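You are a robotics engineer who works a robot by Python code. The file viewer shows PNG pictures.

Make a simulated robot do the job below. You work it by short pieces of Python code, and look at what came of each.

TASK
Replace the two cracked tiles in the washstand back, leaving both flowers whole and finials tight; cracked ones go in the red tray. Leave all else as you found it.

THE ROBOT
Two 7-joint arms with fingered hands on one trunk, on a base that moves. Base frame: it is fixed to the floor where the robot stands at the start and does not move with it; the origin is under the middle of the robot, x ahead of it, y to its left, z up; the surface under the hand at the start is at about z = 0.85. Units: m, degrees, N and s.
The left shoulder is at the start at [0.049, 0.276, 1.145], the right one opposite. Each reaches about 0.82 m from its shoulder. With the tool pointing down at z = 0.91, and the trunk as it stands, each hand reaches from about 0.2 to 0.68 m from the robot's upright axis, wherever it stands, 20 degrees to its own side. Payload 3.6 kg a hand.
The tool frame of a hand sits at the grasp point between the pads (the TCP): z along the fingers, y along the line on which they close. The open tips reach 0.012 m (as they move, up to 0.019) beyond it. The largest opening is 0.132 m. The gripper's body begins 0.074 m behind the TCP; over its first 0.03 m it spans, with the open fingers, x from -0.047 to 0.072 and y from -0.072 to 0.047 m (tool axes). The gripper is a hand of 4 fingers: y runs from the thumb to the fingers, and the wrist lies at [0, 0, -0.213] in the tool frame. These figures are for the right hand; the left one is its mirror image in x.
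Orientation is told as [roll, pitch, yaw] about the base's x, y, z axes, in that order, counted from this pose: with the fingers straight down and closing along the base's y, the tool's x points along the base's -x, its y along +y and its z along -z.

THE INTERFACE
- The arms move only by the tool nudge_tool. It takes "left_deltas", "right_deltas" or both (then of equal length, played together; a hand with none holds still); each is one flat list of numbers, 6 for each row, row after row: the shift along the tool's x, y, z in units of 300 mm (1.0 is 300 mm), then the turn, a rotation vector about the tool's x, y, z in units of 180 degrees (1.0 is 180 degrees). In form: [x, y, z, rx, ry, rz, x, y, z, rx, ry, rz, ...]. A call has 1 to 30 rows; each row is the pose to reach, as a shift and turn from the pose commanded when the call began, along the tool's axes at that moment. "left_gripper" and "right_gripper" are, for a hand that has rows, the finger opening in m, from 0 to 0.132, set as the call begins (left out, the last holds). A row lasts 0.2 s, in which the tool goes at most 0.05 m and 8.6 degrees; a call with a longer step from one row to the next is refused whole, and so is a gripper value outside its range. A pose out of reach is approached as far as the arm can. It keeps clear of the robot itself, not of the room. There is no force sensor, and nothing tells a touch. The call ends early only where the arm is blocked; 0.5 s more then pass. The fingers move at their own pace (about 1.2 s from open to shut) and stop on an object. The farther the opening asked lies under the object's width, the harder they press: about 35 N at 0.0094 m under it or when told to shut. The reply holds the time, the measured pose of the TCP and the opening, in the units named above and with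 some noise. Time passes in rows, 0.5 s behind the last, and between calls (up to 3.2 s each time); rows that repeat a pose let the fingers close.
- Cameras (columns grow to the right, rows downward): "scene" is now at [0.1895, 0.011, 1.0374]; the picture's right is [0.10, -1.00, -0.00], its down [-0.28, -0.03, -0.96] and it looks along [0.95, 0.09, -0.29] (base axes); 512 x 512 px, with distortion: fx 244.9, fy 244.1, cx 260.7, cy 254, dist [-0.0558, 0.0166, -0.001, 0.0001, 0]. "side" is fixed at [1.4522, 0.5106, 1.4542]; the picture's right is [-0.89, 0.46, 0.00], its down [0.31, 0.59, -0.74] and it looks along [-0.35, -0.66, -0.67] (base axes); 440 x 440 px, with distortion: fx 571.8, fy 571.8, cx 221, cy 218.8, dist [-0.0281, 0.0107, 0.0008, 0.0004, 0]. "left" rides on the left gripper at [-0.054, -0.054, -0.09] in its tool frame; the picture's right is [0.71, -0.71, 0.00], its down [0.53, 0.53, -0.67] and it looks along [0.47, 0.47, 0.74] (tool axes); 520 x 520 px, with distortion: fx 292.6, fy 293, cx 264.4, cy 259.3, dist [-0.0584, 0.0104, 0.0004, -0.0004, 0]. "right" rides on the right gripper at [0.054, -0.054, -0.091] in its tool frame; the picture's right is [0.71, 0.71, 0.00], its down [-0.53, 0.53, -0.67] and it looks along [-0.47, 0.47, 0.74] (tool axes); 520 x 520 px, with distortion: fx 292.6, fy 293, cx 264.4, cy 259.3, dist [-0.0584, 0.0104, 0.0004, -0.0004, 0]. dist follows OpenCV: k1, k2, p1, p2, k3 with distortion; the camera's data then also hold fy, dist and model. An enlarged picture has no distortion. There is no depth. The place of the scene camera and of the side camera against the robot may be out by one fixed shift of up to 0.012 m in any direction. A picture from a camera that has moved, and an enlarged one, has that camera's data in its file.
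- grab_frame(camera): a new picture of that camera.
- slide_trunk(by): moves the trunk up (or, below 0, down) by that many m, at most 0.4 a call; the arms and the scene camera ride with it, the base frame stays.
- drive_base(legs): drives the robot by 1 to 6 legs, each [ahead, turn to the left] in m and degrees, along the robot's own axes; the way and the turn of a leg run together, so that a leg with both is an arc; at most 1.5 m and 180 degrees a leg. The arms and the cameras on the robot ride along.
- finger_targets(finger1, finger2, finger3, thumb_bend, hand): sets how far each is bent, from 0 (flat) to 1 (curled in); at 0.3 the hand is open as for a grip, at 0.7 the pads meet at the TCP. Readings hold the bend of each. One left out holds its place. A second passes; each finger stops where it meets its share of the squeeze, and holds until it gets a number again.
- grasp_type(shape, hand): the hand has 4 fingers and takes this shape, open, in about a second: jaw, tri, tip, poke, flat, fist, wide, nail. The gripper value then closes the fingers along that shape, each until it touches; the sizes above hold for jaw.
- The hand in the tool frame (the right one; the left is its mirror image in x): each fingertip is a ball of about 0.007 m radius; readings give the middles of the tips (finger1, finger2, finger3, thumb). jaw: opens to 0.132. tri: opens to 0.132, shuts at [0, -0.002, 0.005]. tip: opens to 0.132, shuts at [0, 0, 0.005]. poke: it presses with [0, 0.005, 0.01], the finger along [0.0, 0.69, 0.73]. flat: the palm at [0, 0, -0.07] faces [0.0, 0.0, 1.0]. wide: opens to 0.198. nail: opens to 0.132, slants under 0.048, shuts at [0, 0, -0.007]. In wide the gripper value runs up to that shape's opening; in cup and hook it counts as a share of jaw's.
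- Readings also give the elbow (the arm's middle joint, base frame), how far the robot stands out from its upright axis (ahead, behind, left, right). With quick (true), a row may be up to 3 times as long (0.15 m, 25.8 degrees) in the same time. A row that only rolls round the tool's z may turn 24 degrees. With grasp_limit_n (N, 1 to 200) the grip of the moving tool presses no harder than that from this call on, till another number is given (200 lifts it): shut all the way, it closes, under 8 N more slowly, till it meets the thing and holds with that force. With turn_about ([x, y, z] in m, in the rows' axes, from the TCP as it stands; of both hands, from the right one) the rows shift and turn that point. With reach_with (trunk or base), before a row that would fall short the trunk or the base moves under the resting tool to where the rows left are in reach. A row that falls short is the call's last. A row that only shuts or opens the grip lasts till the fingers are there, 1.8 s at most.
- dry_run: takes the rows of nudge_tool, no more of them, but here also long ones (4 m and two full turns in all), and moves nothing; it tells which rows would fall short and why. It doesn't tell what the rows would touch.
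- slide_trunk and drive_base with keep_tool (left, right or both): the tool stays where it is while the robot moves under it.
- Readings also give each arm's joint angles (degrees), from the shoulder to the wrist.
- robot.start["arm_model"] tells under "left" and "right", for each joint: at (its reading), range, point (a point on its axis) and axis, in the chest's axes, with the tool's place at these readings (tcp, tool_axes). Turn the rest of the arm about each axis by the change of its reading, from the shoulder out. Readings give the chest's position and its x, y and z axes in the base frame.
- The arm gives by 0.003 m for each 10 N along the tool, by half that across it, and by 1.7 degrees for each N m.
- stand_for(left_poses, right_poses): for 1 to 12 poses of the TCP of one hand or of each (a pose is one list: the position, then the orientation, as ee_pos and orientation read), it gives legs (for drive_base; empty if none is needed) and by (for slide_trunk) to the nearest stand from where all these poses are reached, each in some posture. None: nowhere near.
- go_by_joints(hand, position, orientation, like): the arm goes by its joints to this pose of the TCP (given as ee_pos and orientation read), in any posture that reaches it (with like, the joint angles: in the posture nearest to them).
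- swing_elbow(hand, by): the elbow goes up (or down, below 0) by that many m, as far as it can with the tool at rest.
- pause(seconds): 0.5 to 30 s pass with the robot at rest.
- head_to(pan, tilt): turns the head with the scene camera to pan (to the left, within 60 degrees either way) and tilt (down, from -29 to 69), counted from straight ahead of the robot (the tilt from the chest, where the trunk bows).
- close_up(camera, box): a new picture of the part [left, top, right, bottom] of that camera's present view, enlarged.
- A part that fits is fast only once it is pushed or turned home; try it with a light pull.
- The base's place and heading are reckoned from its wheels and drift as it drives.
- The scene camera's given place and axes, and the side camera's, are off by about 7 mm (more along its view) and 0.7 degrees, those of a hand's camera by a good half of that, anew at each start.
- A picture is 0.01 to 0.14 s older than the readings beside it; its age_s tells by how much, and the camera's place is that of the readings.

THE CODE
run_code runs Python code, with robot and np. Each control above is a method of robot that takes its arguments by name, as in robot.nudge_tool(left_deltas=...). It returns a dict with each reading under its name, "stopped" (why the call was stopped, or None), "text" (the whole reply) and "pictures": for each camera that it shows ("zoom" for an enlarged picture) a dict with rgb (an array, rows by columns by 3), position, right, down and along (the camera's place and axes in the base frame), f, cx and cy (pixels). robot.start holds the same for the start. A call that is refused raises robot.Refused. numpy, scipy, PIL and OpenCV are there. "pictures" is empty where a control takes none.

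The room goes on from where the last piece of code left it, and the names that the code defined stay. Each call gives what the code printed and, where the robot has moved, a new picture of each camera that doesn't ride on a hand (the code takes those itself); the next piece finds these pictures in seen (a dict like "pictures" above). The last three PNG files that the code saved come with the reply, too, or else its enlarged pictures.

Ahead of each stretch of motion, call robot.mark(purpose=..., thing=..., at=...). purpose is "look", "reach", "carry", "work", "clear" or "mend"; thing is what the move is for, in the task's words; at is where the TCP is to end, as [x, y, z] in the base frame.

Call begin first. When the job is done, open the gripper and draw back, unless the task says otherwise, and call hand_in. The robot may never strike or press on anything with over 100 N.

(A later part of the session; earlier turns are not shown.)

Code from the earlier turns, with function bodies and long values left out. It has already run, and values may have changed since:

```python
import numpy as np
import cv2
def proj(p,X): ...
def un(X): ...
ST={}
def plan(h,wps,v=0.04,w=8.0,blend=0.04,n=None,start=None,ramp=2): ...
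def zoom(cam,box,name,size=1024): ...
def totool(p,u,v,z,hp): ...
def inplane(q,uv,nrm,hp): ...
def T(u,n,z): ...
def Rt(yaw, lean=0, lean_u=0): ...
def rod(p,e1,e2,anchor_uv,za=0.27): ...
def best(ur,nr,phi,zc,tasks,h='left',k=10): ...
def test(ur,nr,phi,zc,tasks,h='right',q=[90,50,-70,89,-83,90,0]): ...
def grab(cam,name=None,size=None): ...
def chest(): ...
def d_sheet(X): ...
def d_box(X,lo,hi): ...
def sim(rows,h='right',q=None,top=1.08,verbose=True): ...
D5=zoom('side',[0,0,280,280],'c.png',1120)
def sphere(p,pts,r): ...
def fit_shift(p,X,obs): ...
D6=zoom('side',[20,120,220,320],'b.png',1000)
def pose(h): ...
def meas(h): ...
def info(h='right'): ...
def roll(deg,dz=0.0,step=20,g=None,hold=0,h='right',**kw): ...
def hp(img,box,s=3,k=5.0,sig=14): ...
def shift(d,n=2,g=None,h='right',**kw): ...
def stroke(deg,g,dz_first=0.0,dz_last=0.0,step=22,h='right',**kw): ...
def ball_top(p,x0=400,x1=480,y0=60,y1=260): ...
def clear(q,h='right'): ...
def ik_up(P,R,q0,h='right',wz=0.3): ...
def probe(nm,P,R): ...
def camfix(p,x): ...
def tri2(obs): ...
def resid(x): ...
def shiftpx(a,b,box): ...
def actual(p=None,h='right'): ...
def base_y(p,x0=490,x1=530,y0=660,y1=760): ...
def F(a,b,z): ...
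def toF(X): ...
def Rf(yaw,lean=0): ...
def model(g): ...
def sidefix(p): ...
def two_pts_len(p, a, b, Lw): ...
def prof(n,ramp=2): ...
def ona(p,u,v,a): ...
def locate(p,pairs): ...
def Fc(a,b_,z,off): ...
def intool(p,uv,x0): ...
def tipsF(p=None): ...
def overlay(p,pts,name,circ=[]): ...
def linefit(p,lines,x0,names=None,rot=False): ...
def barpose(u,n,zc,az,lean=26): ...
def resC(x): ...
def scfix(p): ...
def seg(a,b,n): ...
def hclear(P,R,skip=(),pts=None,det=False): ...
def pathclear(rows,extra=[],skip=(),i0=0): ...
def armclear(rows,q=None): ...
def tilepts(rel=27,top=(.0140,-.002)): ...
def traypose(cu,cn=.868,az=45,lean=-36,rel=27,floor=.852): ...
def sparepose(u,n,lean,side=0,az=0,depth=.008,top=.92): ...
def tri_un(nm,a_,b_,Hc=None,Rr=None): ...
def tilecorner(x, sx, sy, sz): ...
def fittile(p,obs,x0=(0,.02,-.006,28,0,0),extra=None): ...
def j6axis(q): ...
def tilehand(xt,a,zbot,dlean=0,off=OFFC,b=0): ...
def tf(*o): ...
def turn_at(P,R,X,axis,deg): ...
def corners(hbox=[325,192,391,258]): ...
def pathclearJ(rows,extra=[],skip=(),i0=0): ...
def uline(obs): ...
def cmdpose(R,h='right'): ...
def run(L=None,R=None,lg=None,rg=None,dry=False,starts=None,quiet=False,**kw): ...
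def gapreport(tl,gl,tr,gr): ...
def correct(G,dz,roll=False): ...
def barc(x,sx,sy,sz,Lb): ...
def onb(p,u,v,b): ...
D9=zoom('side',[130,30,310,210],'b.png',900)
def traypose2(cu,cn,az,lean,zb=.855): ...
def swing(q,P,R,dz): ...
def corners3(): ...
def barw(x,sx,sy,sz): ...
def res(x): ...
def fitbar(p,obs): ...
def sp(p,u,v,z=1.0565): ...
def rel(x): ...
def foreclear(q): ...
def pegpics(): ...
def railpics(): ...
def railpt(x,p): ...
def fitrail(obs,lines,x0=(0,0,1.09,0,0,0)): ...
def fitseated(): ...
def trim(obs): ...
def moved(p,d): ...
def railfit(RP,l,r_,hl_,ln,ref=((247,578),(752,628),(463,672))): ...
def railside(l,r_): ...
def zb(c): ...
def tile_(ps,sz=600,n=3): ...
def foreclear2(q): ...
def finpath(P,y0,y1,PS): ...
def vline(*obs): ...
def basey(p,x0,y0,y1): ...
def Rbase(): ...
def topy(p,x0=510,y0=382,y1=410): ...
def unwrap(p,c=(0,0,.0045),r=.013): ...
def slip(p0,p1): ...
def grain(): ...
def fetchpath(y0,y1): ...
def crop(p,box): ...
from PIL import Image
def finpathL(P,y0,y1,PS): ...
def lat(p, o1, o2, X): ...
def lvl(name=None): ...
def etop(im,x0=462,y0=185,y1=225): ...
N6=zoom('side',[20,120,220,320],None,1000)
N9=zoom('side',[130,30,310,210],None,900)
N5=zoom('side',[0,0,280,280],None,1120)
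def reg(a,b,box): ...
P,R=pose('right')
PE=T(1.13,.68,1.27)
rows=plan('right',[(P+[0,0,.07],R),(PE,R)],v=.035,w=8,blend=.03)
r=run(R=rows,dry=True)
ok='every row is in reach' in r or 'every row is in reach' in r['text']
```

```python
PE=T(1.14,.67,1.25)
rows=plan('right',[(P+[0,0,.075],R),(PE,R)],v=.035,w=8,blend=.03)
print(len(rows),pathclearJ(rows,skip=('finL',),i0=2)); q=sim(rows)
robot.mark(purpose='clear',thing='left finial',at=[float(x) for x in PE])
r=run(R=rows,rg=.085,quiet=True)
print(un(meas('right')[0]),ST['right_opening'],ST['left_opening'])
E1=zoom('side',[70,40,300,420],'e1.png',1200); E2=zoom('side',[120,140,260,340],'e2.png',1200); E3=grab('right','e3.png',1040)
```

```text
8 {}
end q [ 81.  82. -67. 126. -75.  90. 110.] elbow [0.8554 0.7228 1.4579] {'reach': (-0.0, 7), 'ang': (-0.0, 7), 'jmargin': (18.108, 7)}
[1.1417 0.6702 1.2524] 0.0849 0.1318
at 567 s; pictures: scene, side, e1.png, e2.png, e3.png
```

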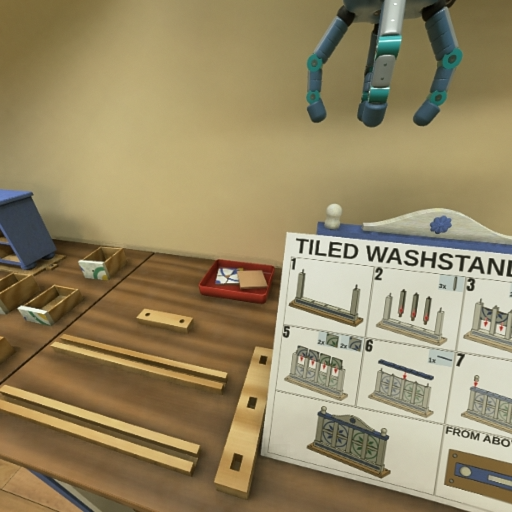

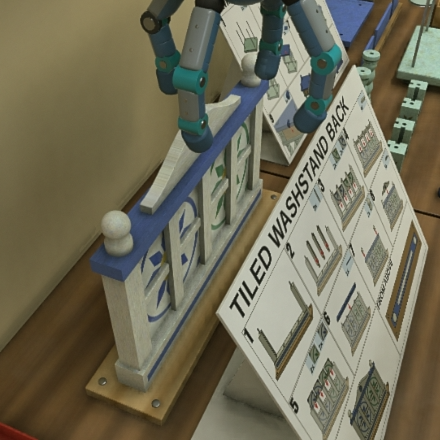

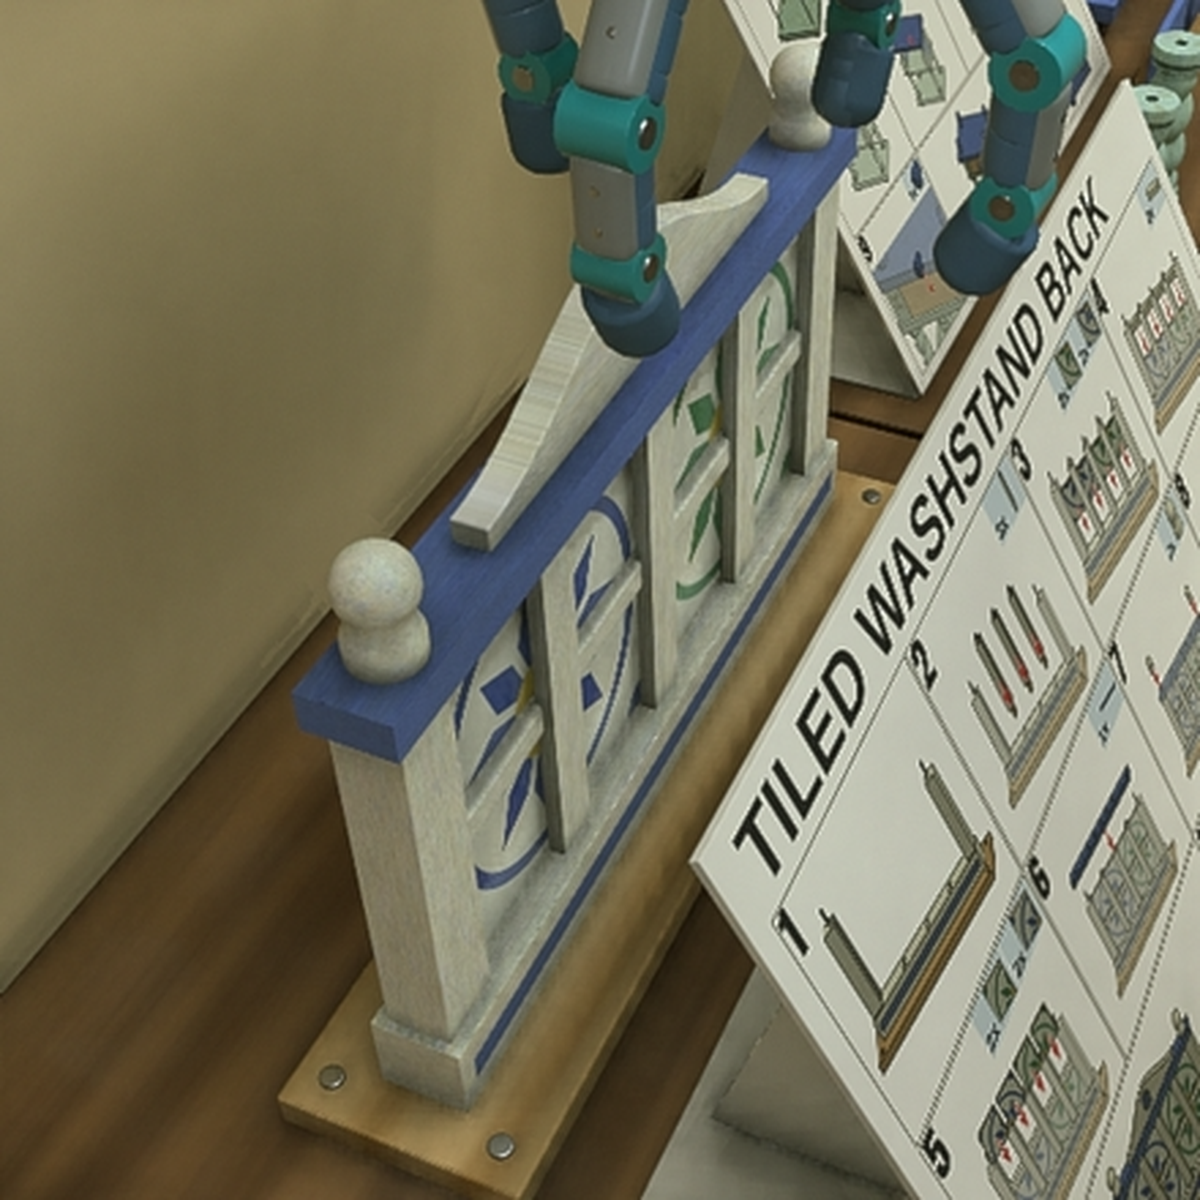

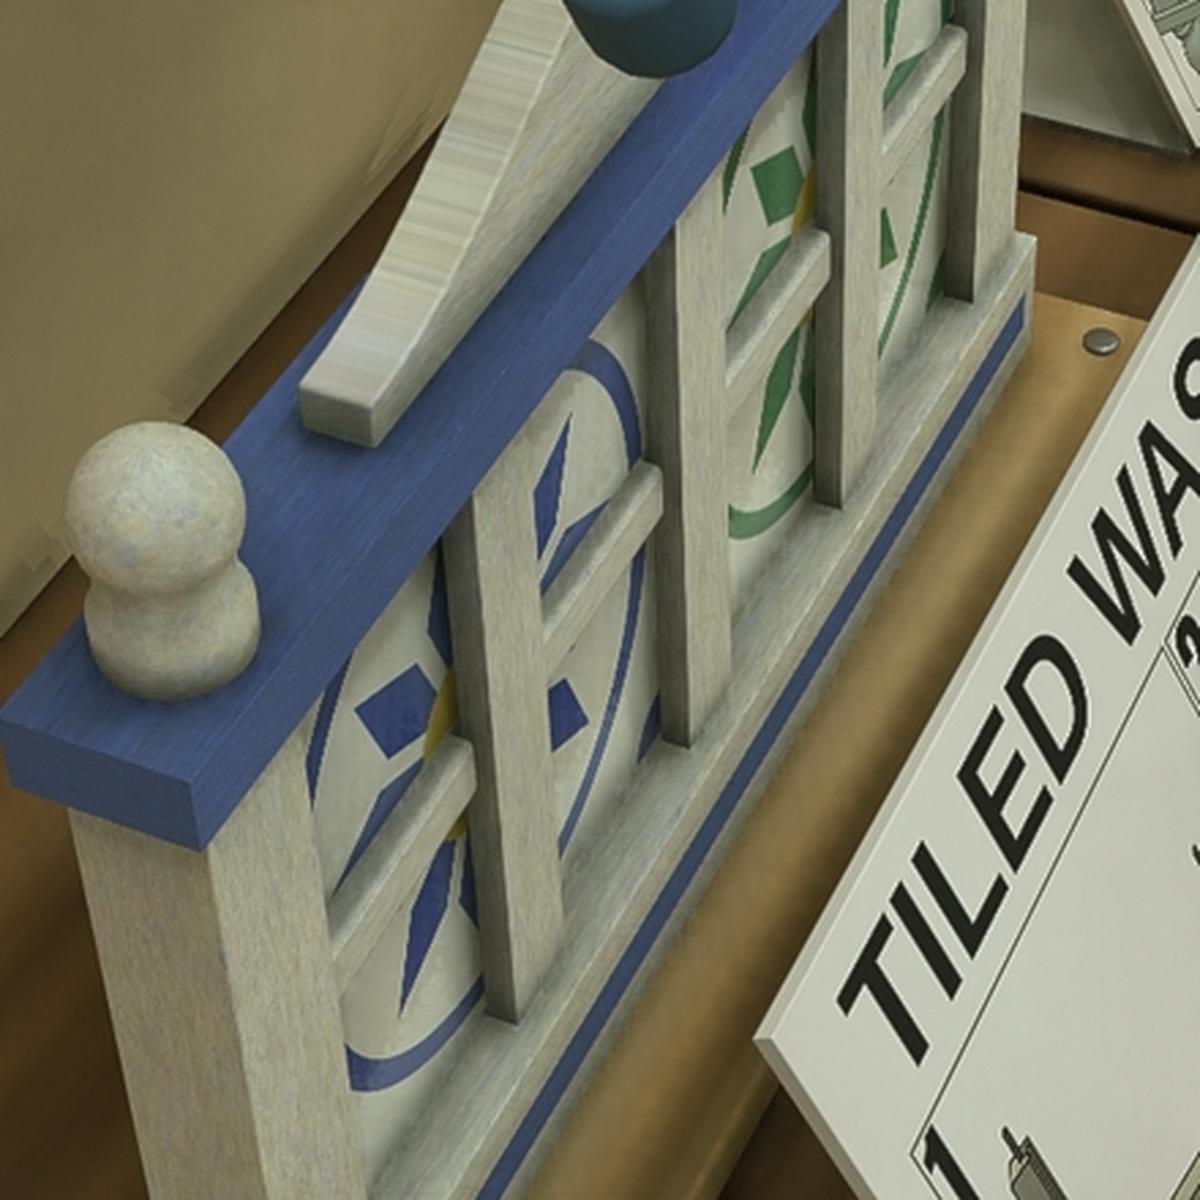

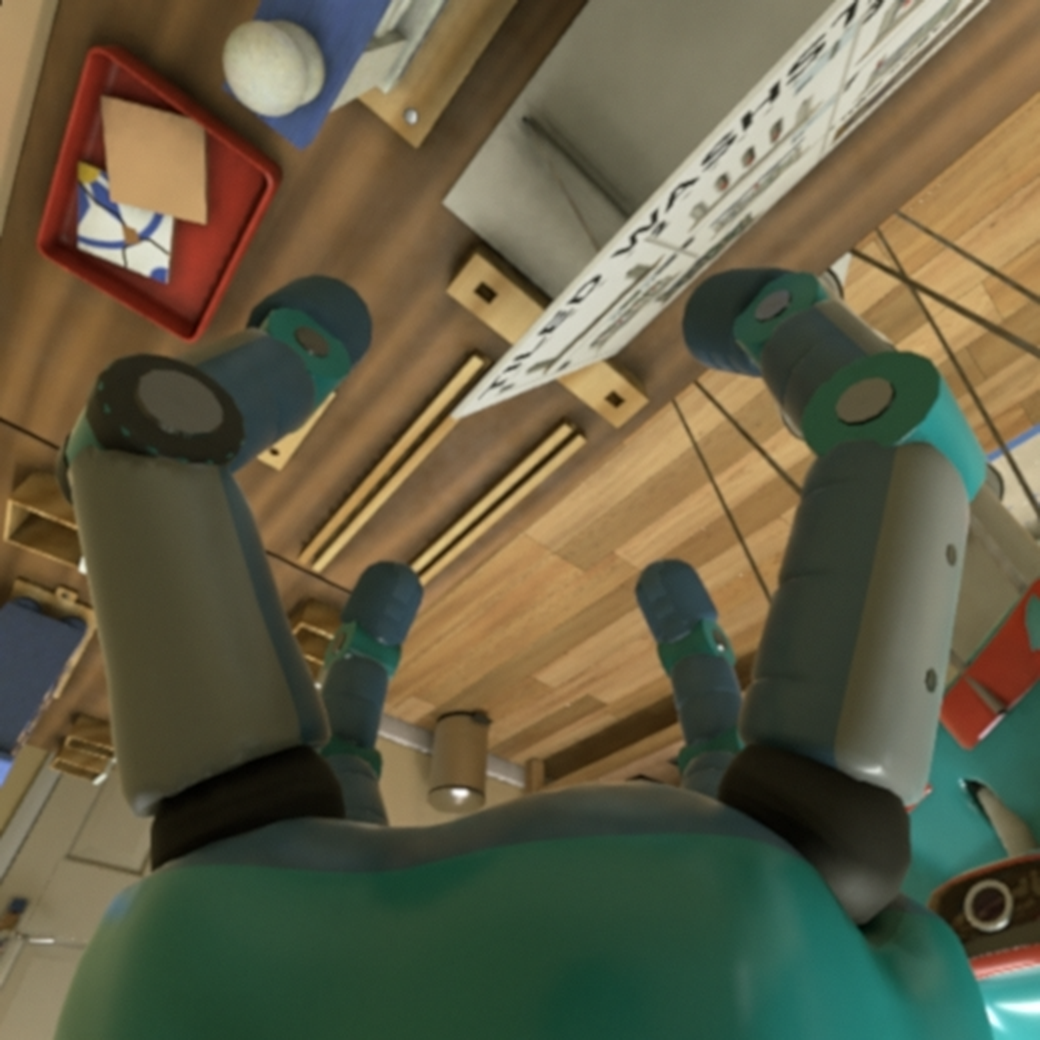

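```python
Ef=sidefix(zoom('side',[110,90,280,360],None,1600))
aa,zz=np.meshgrid(np.linspace(.19,-.19,1140),np.linspace(1.08,.86,660))
def rect(p,b=-0.003):
    X_=np.array([F(a_,b,z_) for a_,z_ in ((0,0),(1,0),(0,1))]); pts=X_[0]+aa.reshape(-1,1)*(X_[1]-X_[0])+zz.reshape(-1,1)*(X_[2]-X_[0])
    uv=proj(p,pts).reshape(*aa.shape,2).astype(np.float32)
    return cv2.remap(p['rgb'],uv[...,0],uv[...,1],cv2.INTER_LINEAR)
Image.fromarray(rect(Ef)).save('rect.png')
s0=robot.start['pictures']['side']['rgb']; s1=grab('side')['rgb']
Image.fromarray(cv2.resize(np.hstack([s0,s1]),None,fx=2,fy=2,interpolation=cv2.INTER_CUBIC)).save('cmp.png')
_=zoom('scene',[180,235,290,320],'tray.png',900)
```

```text
at 567 s; pictures: rect.png, cmp.png, tray.png
```

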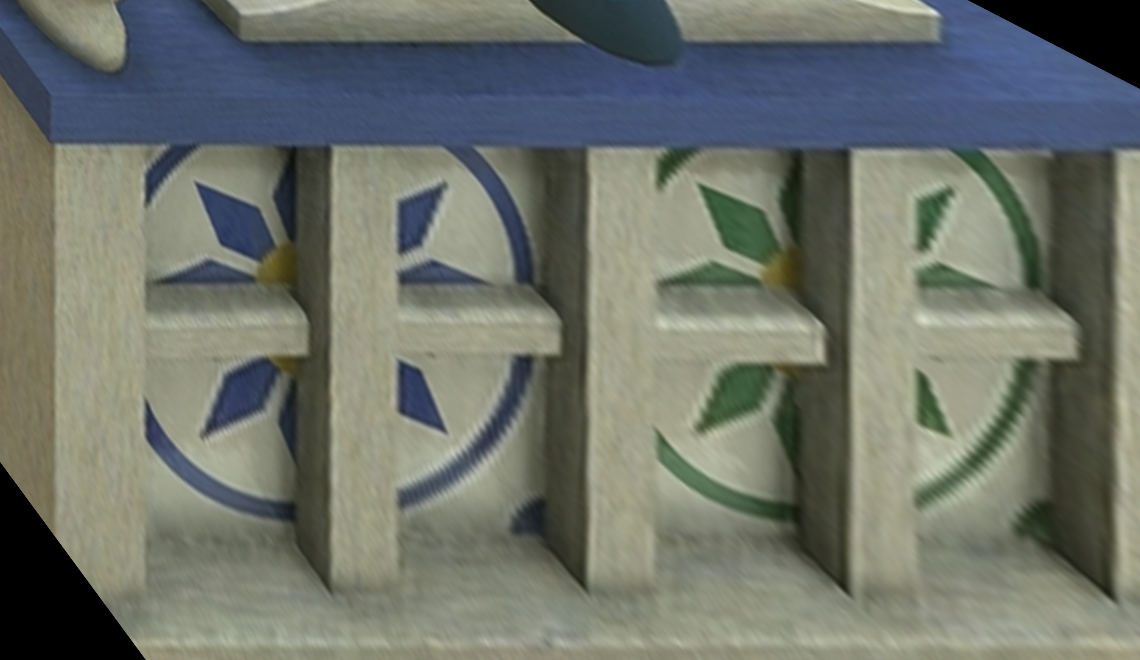

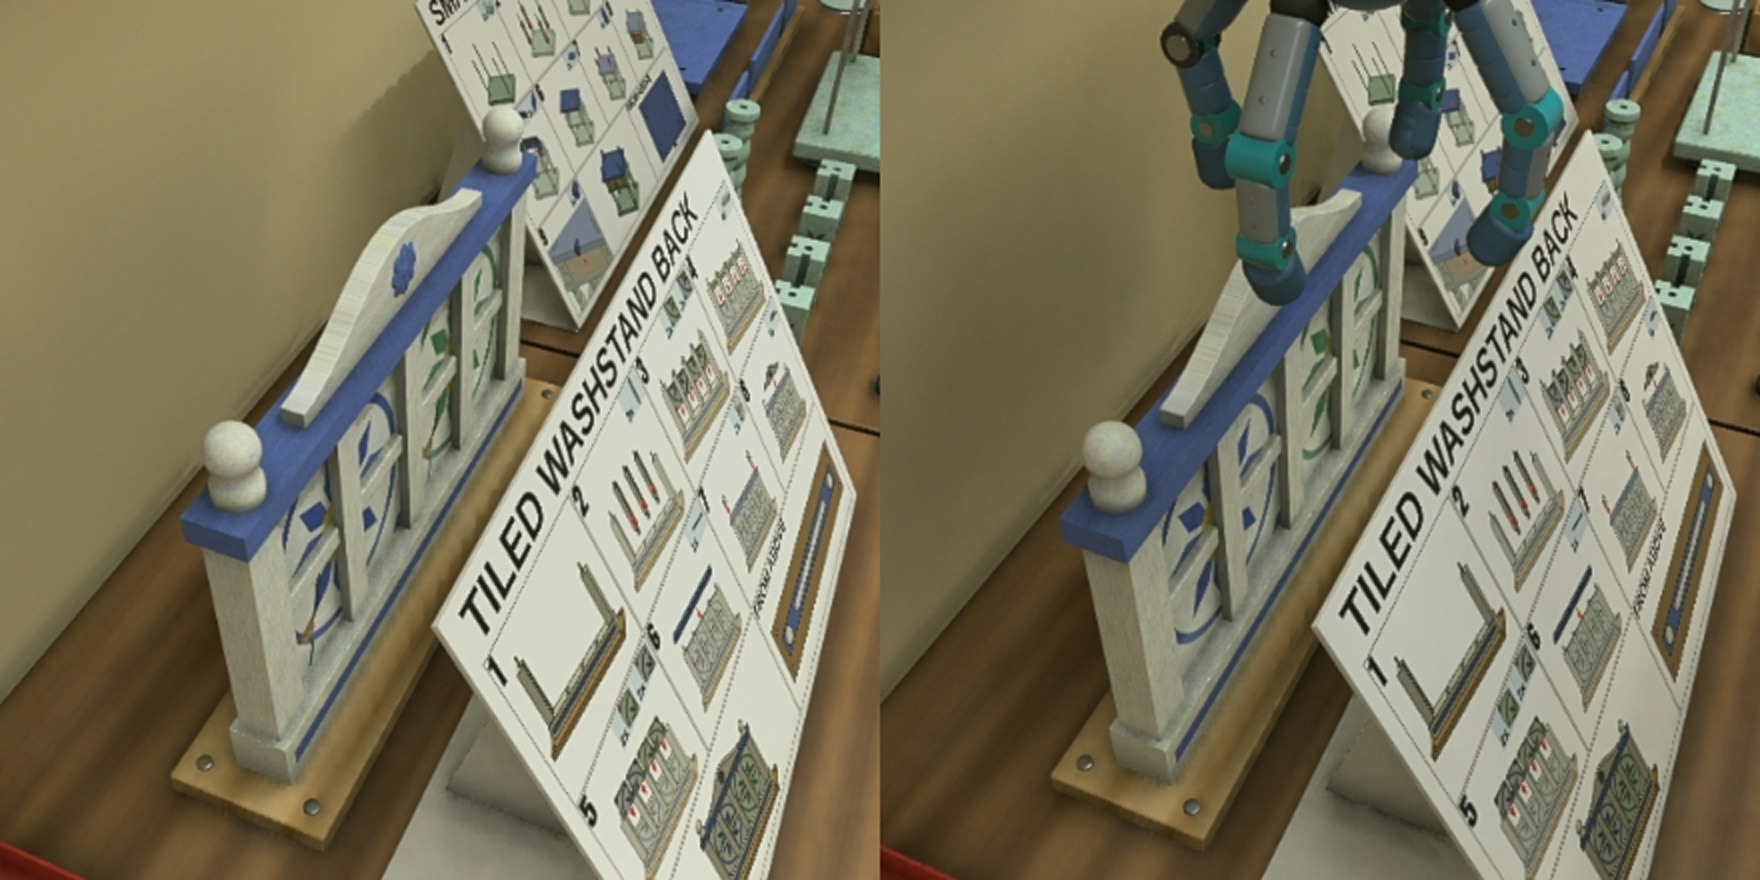

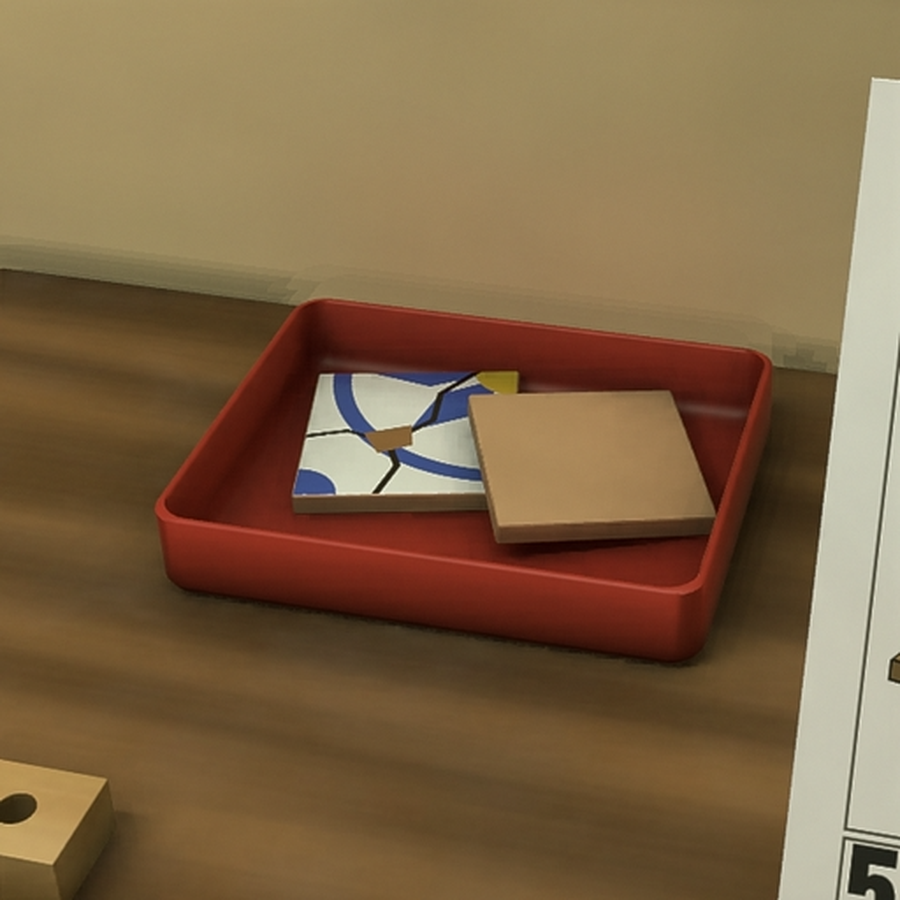

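Request:
hand_in()

```text
Handed in.
```

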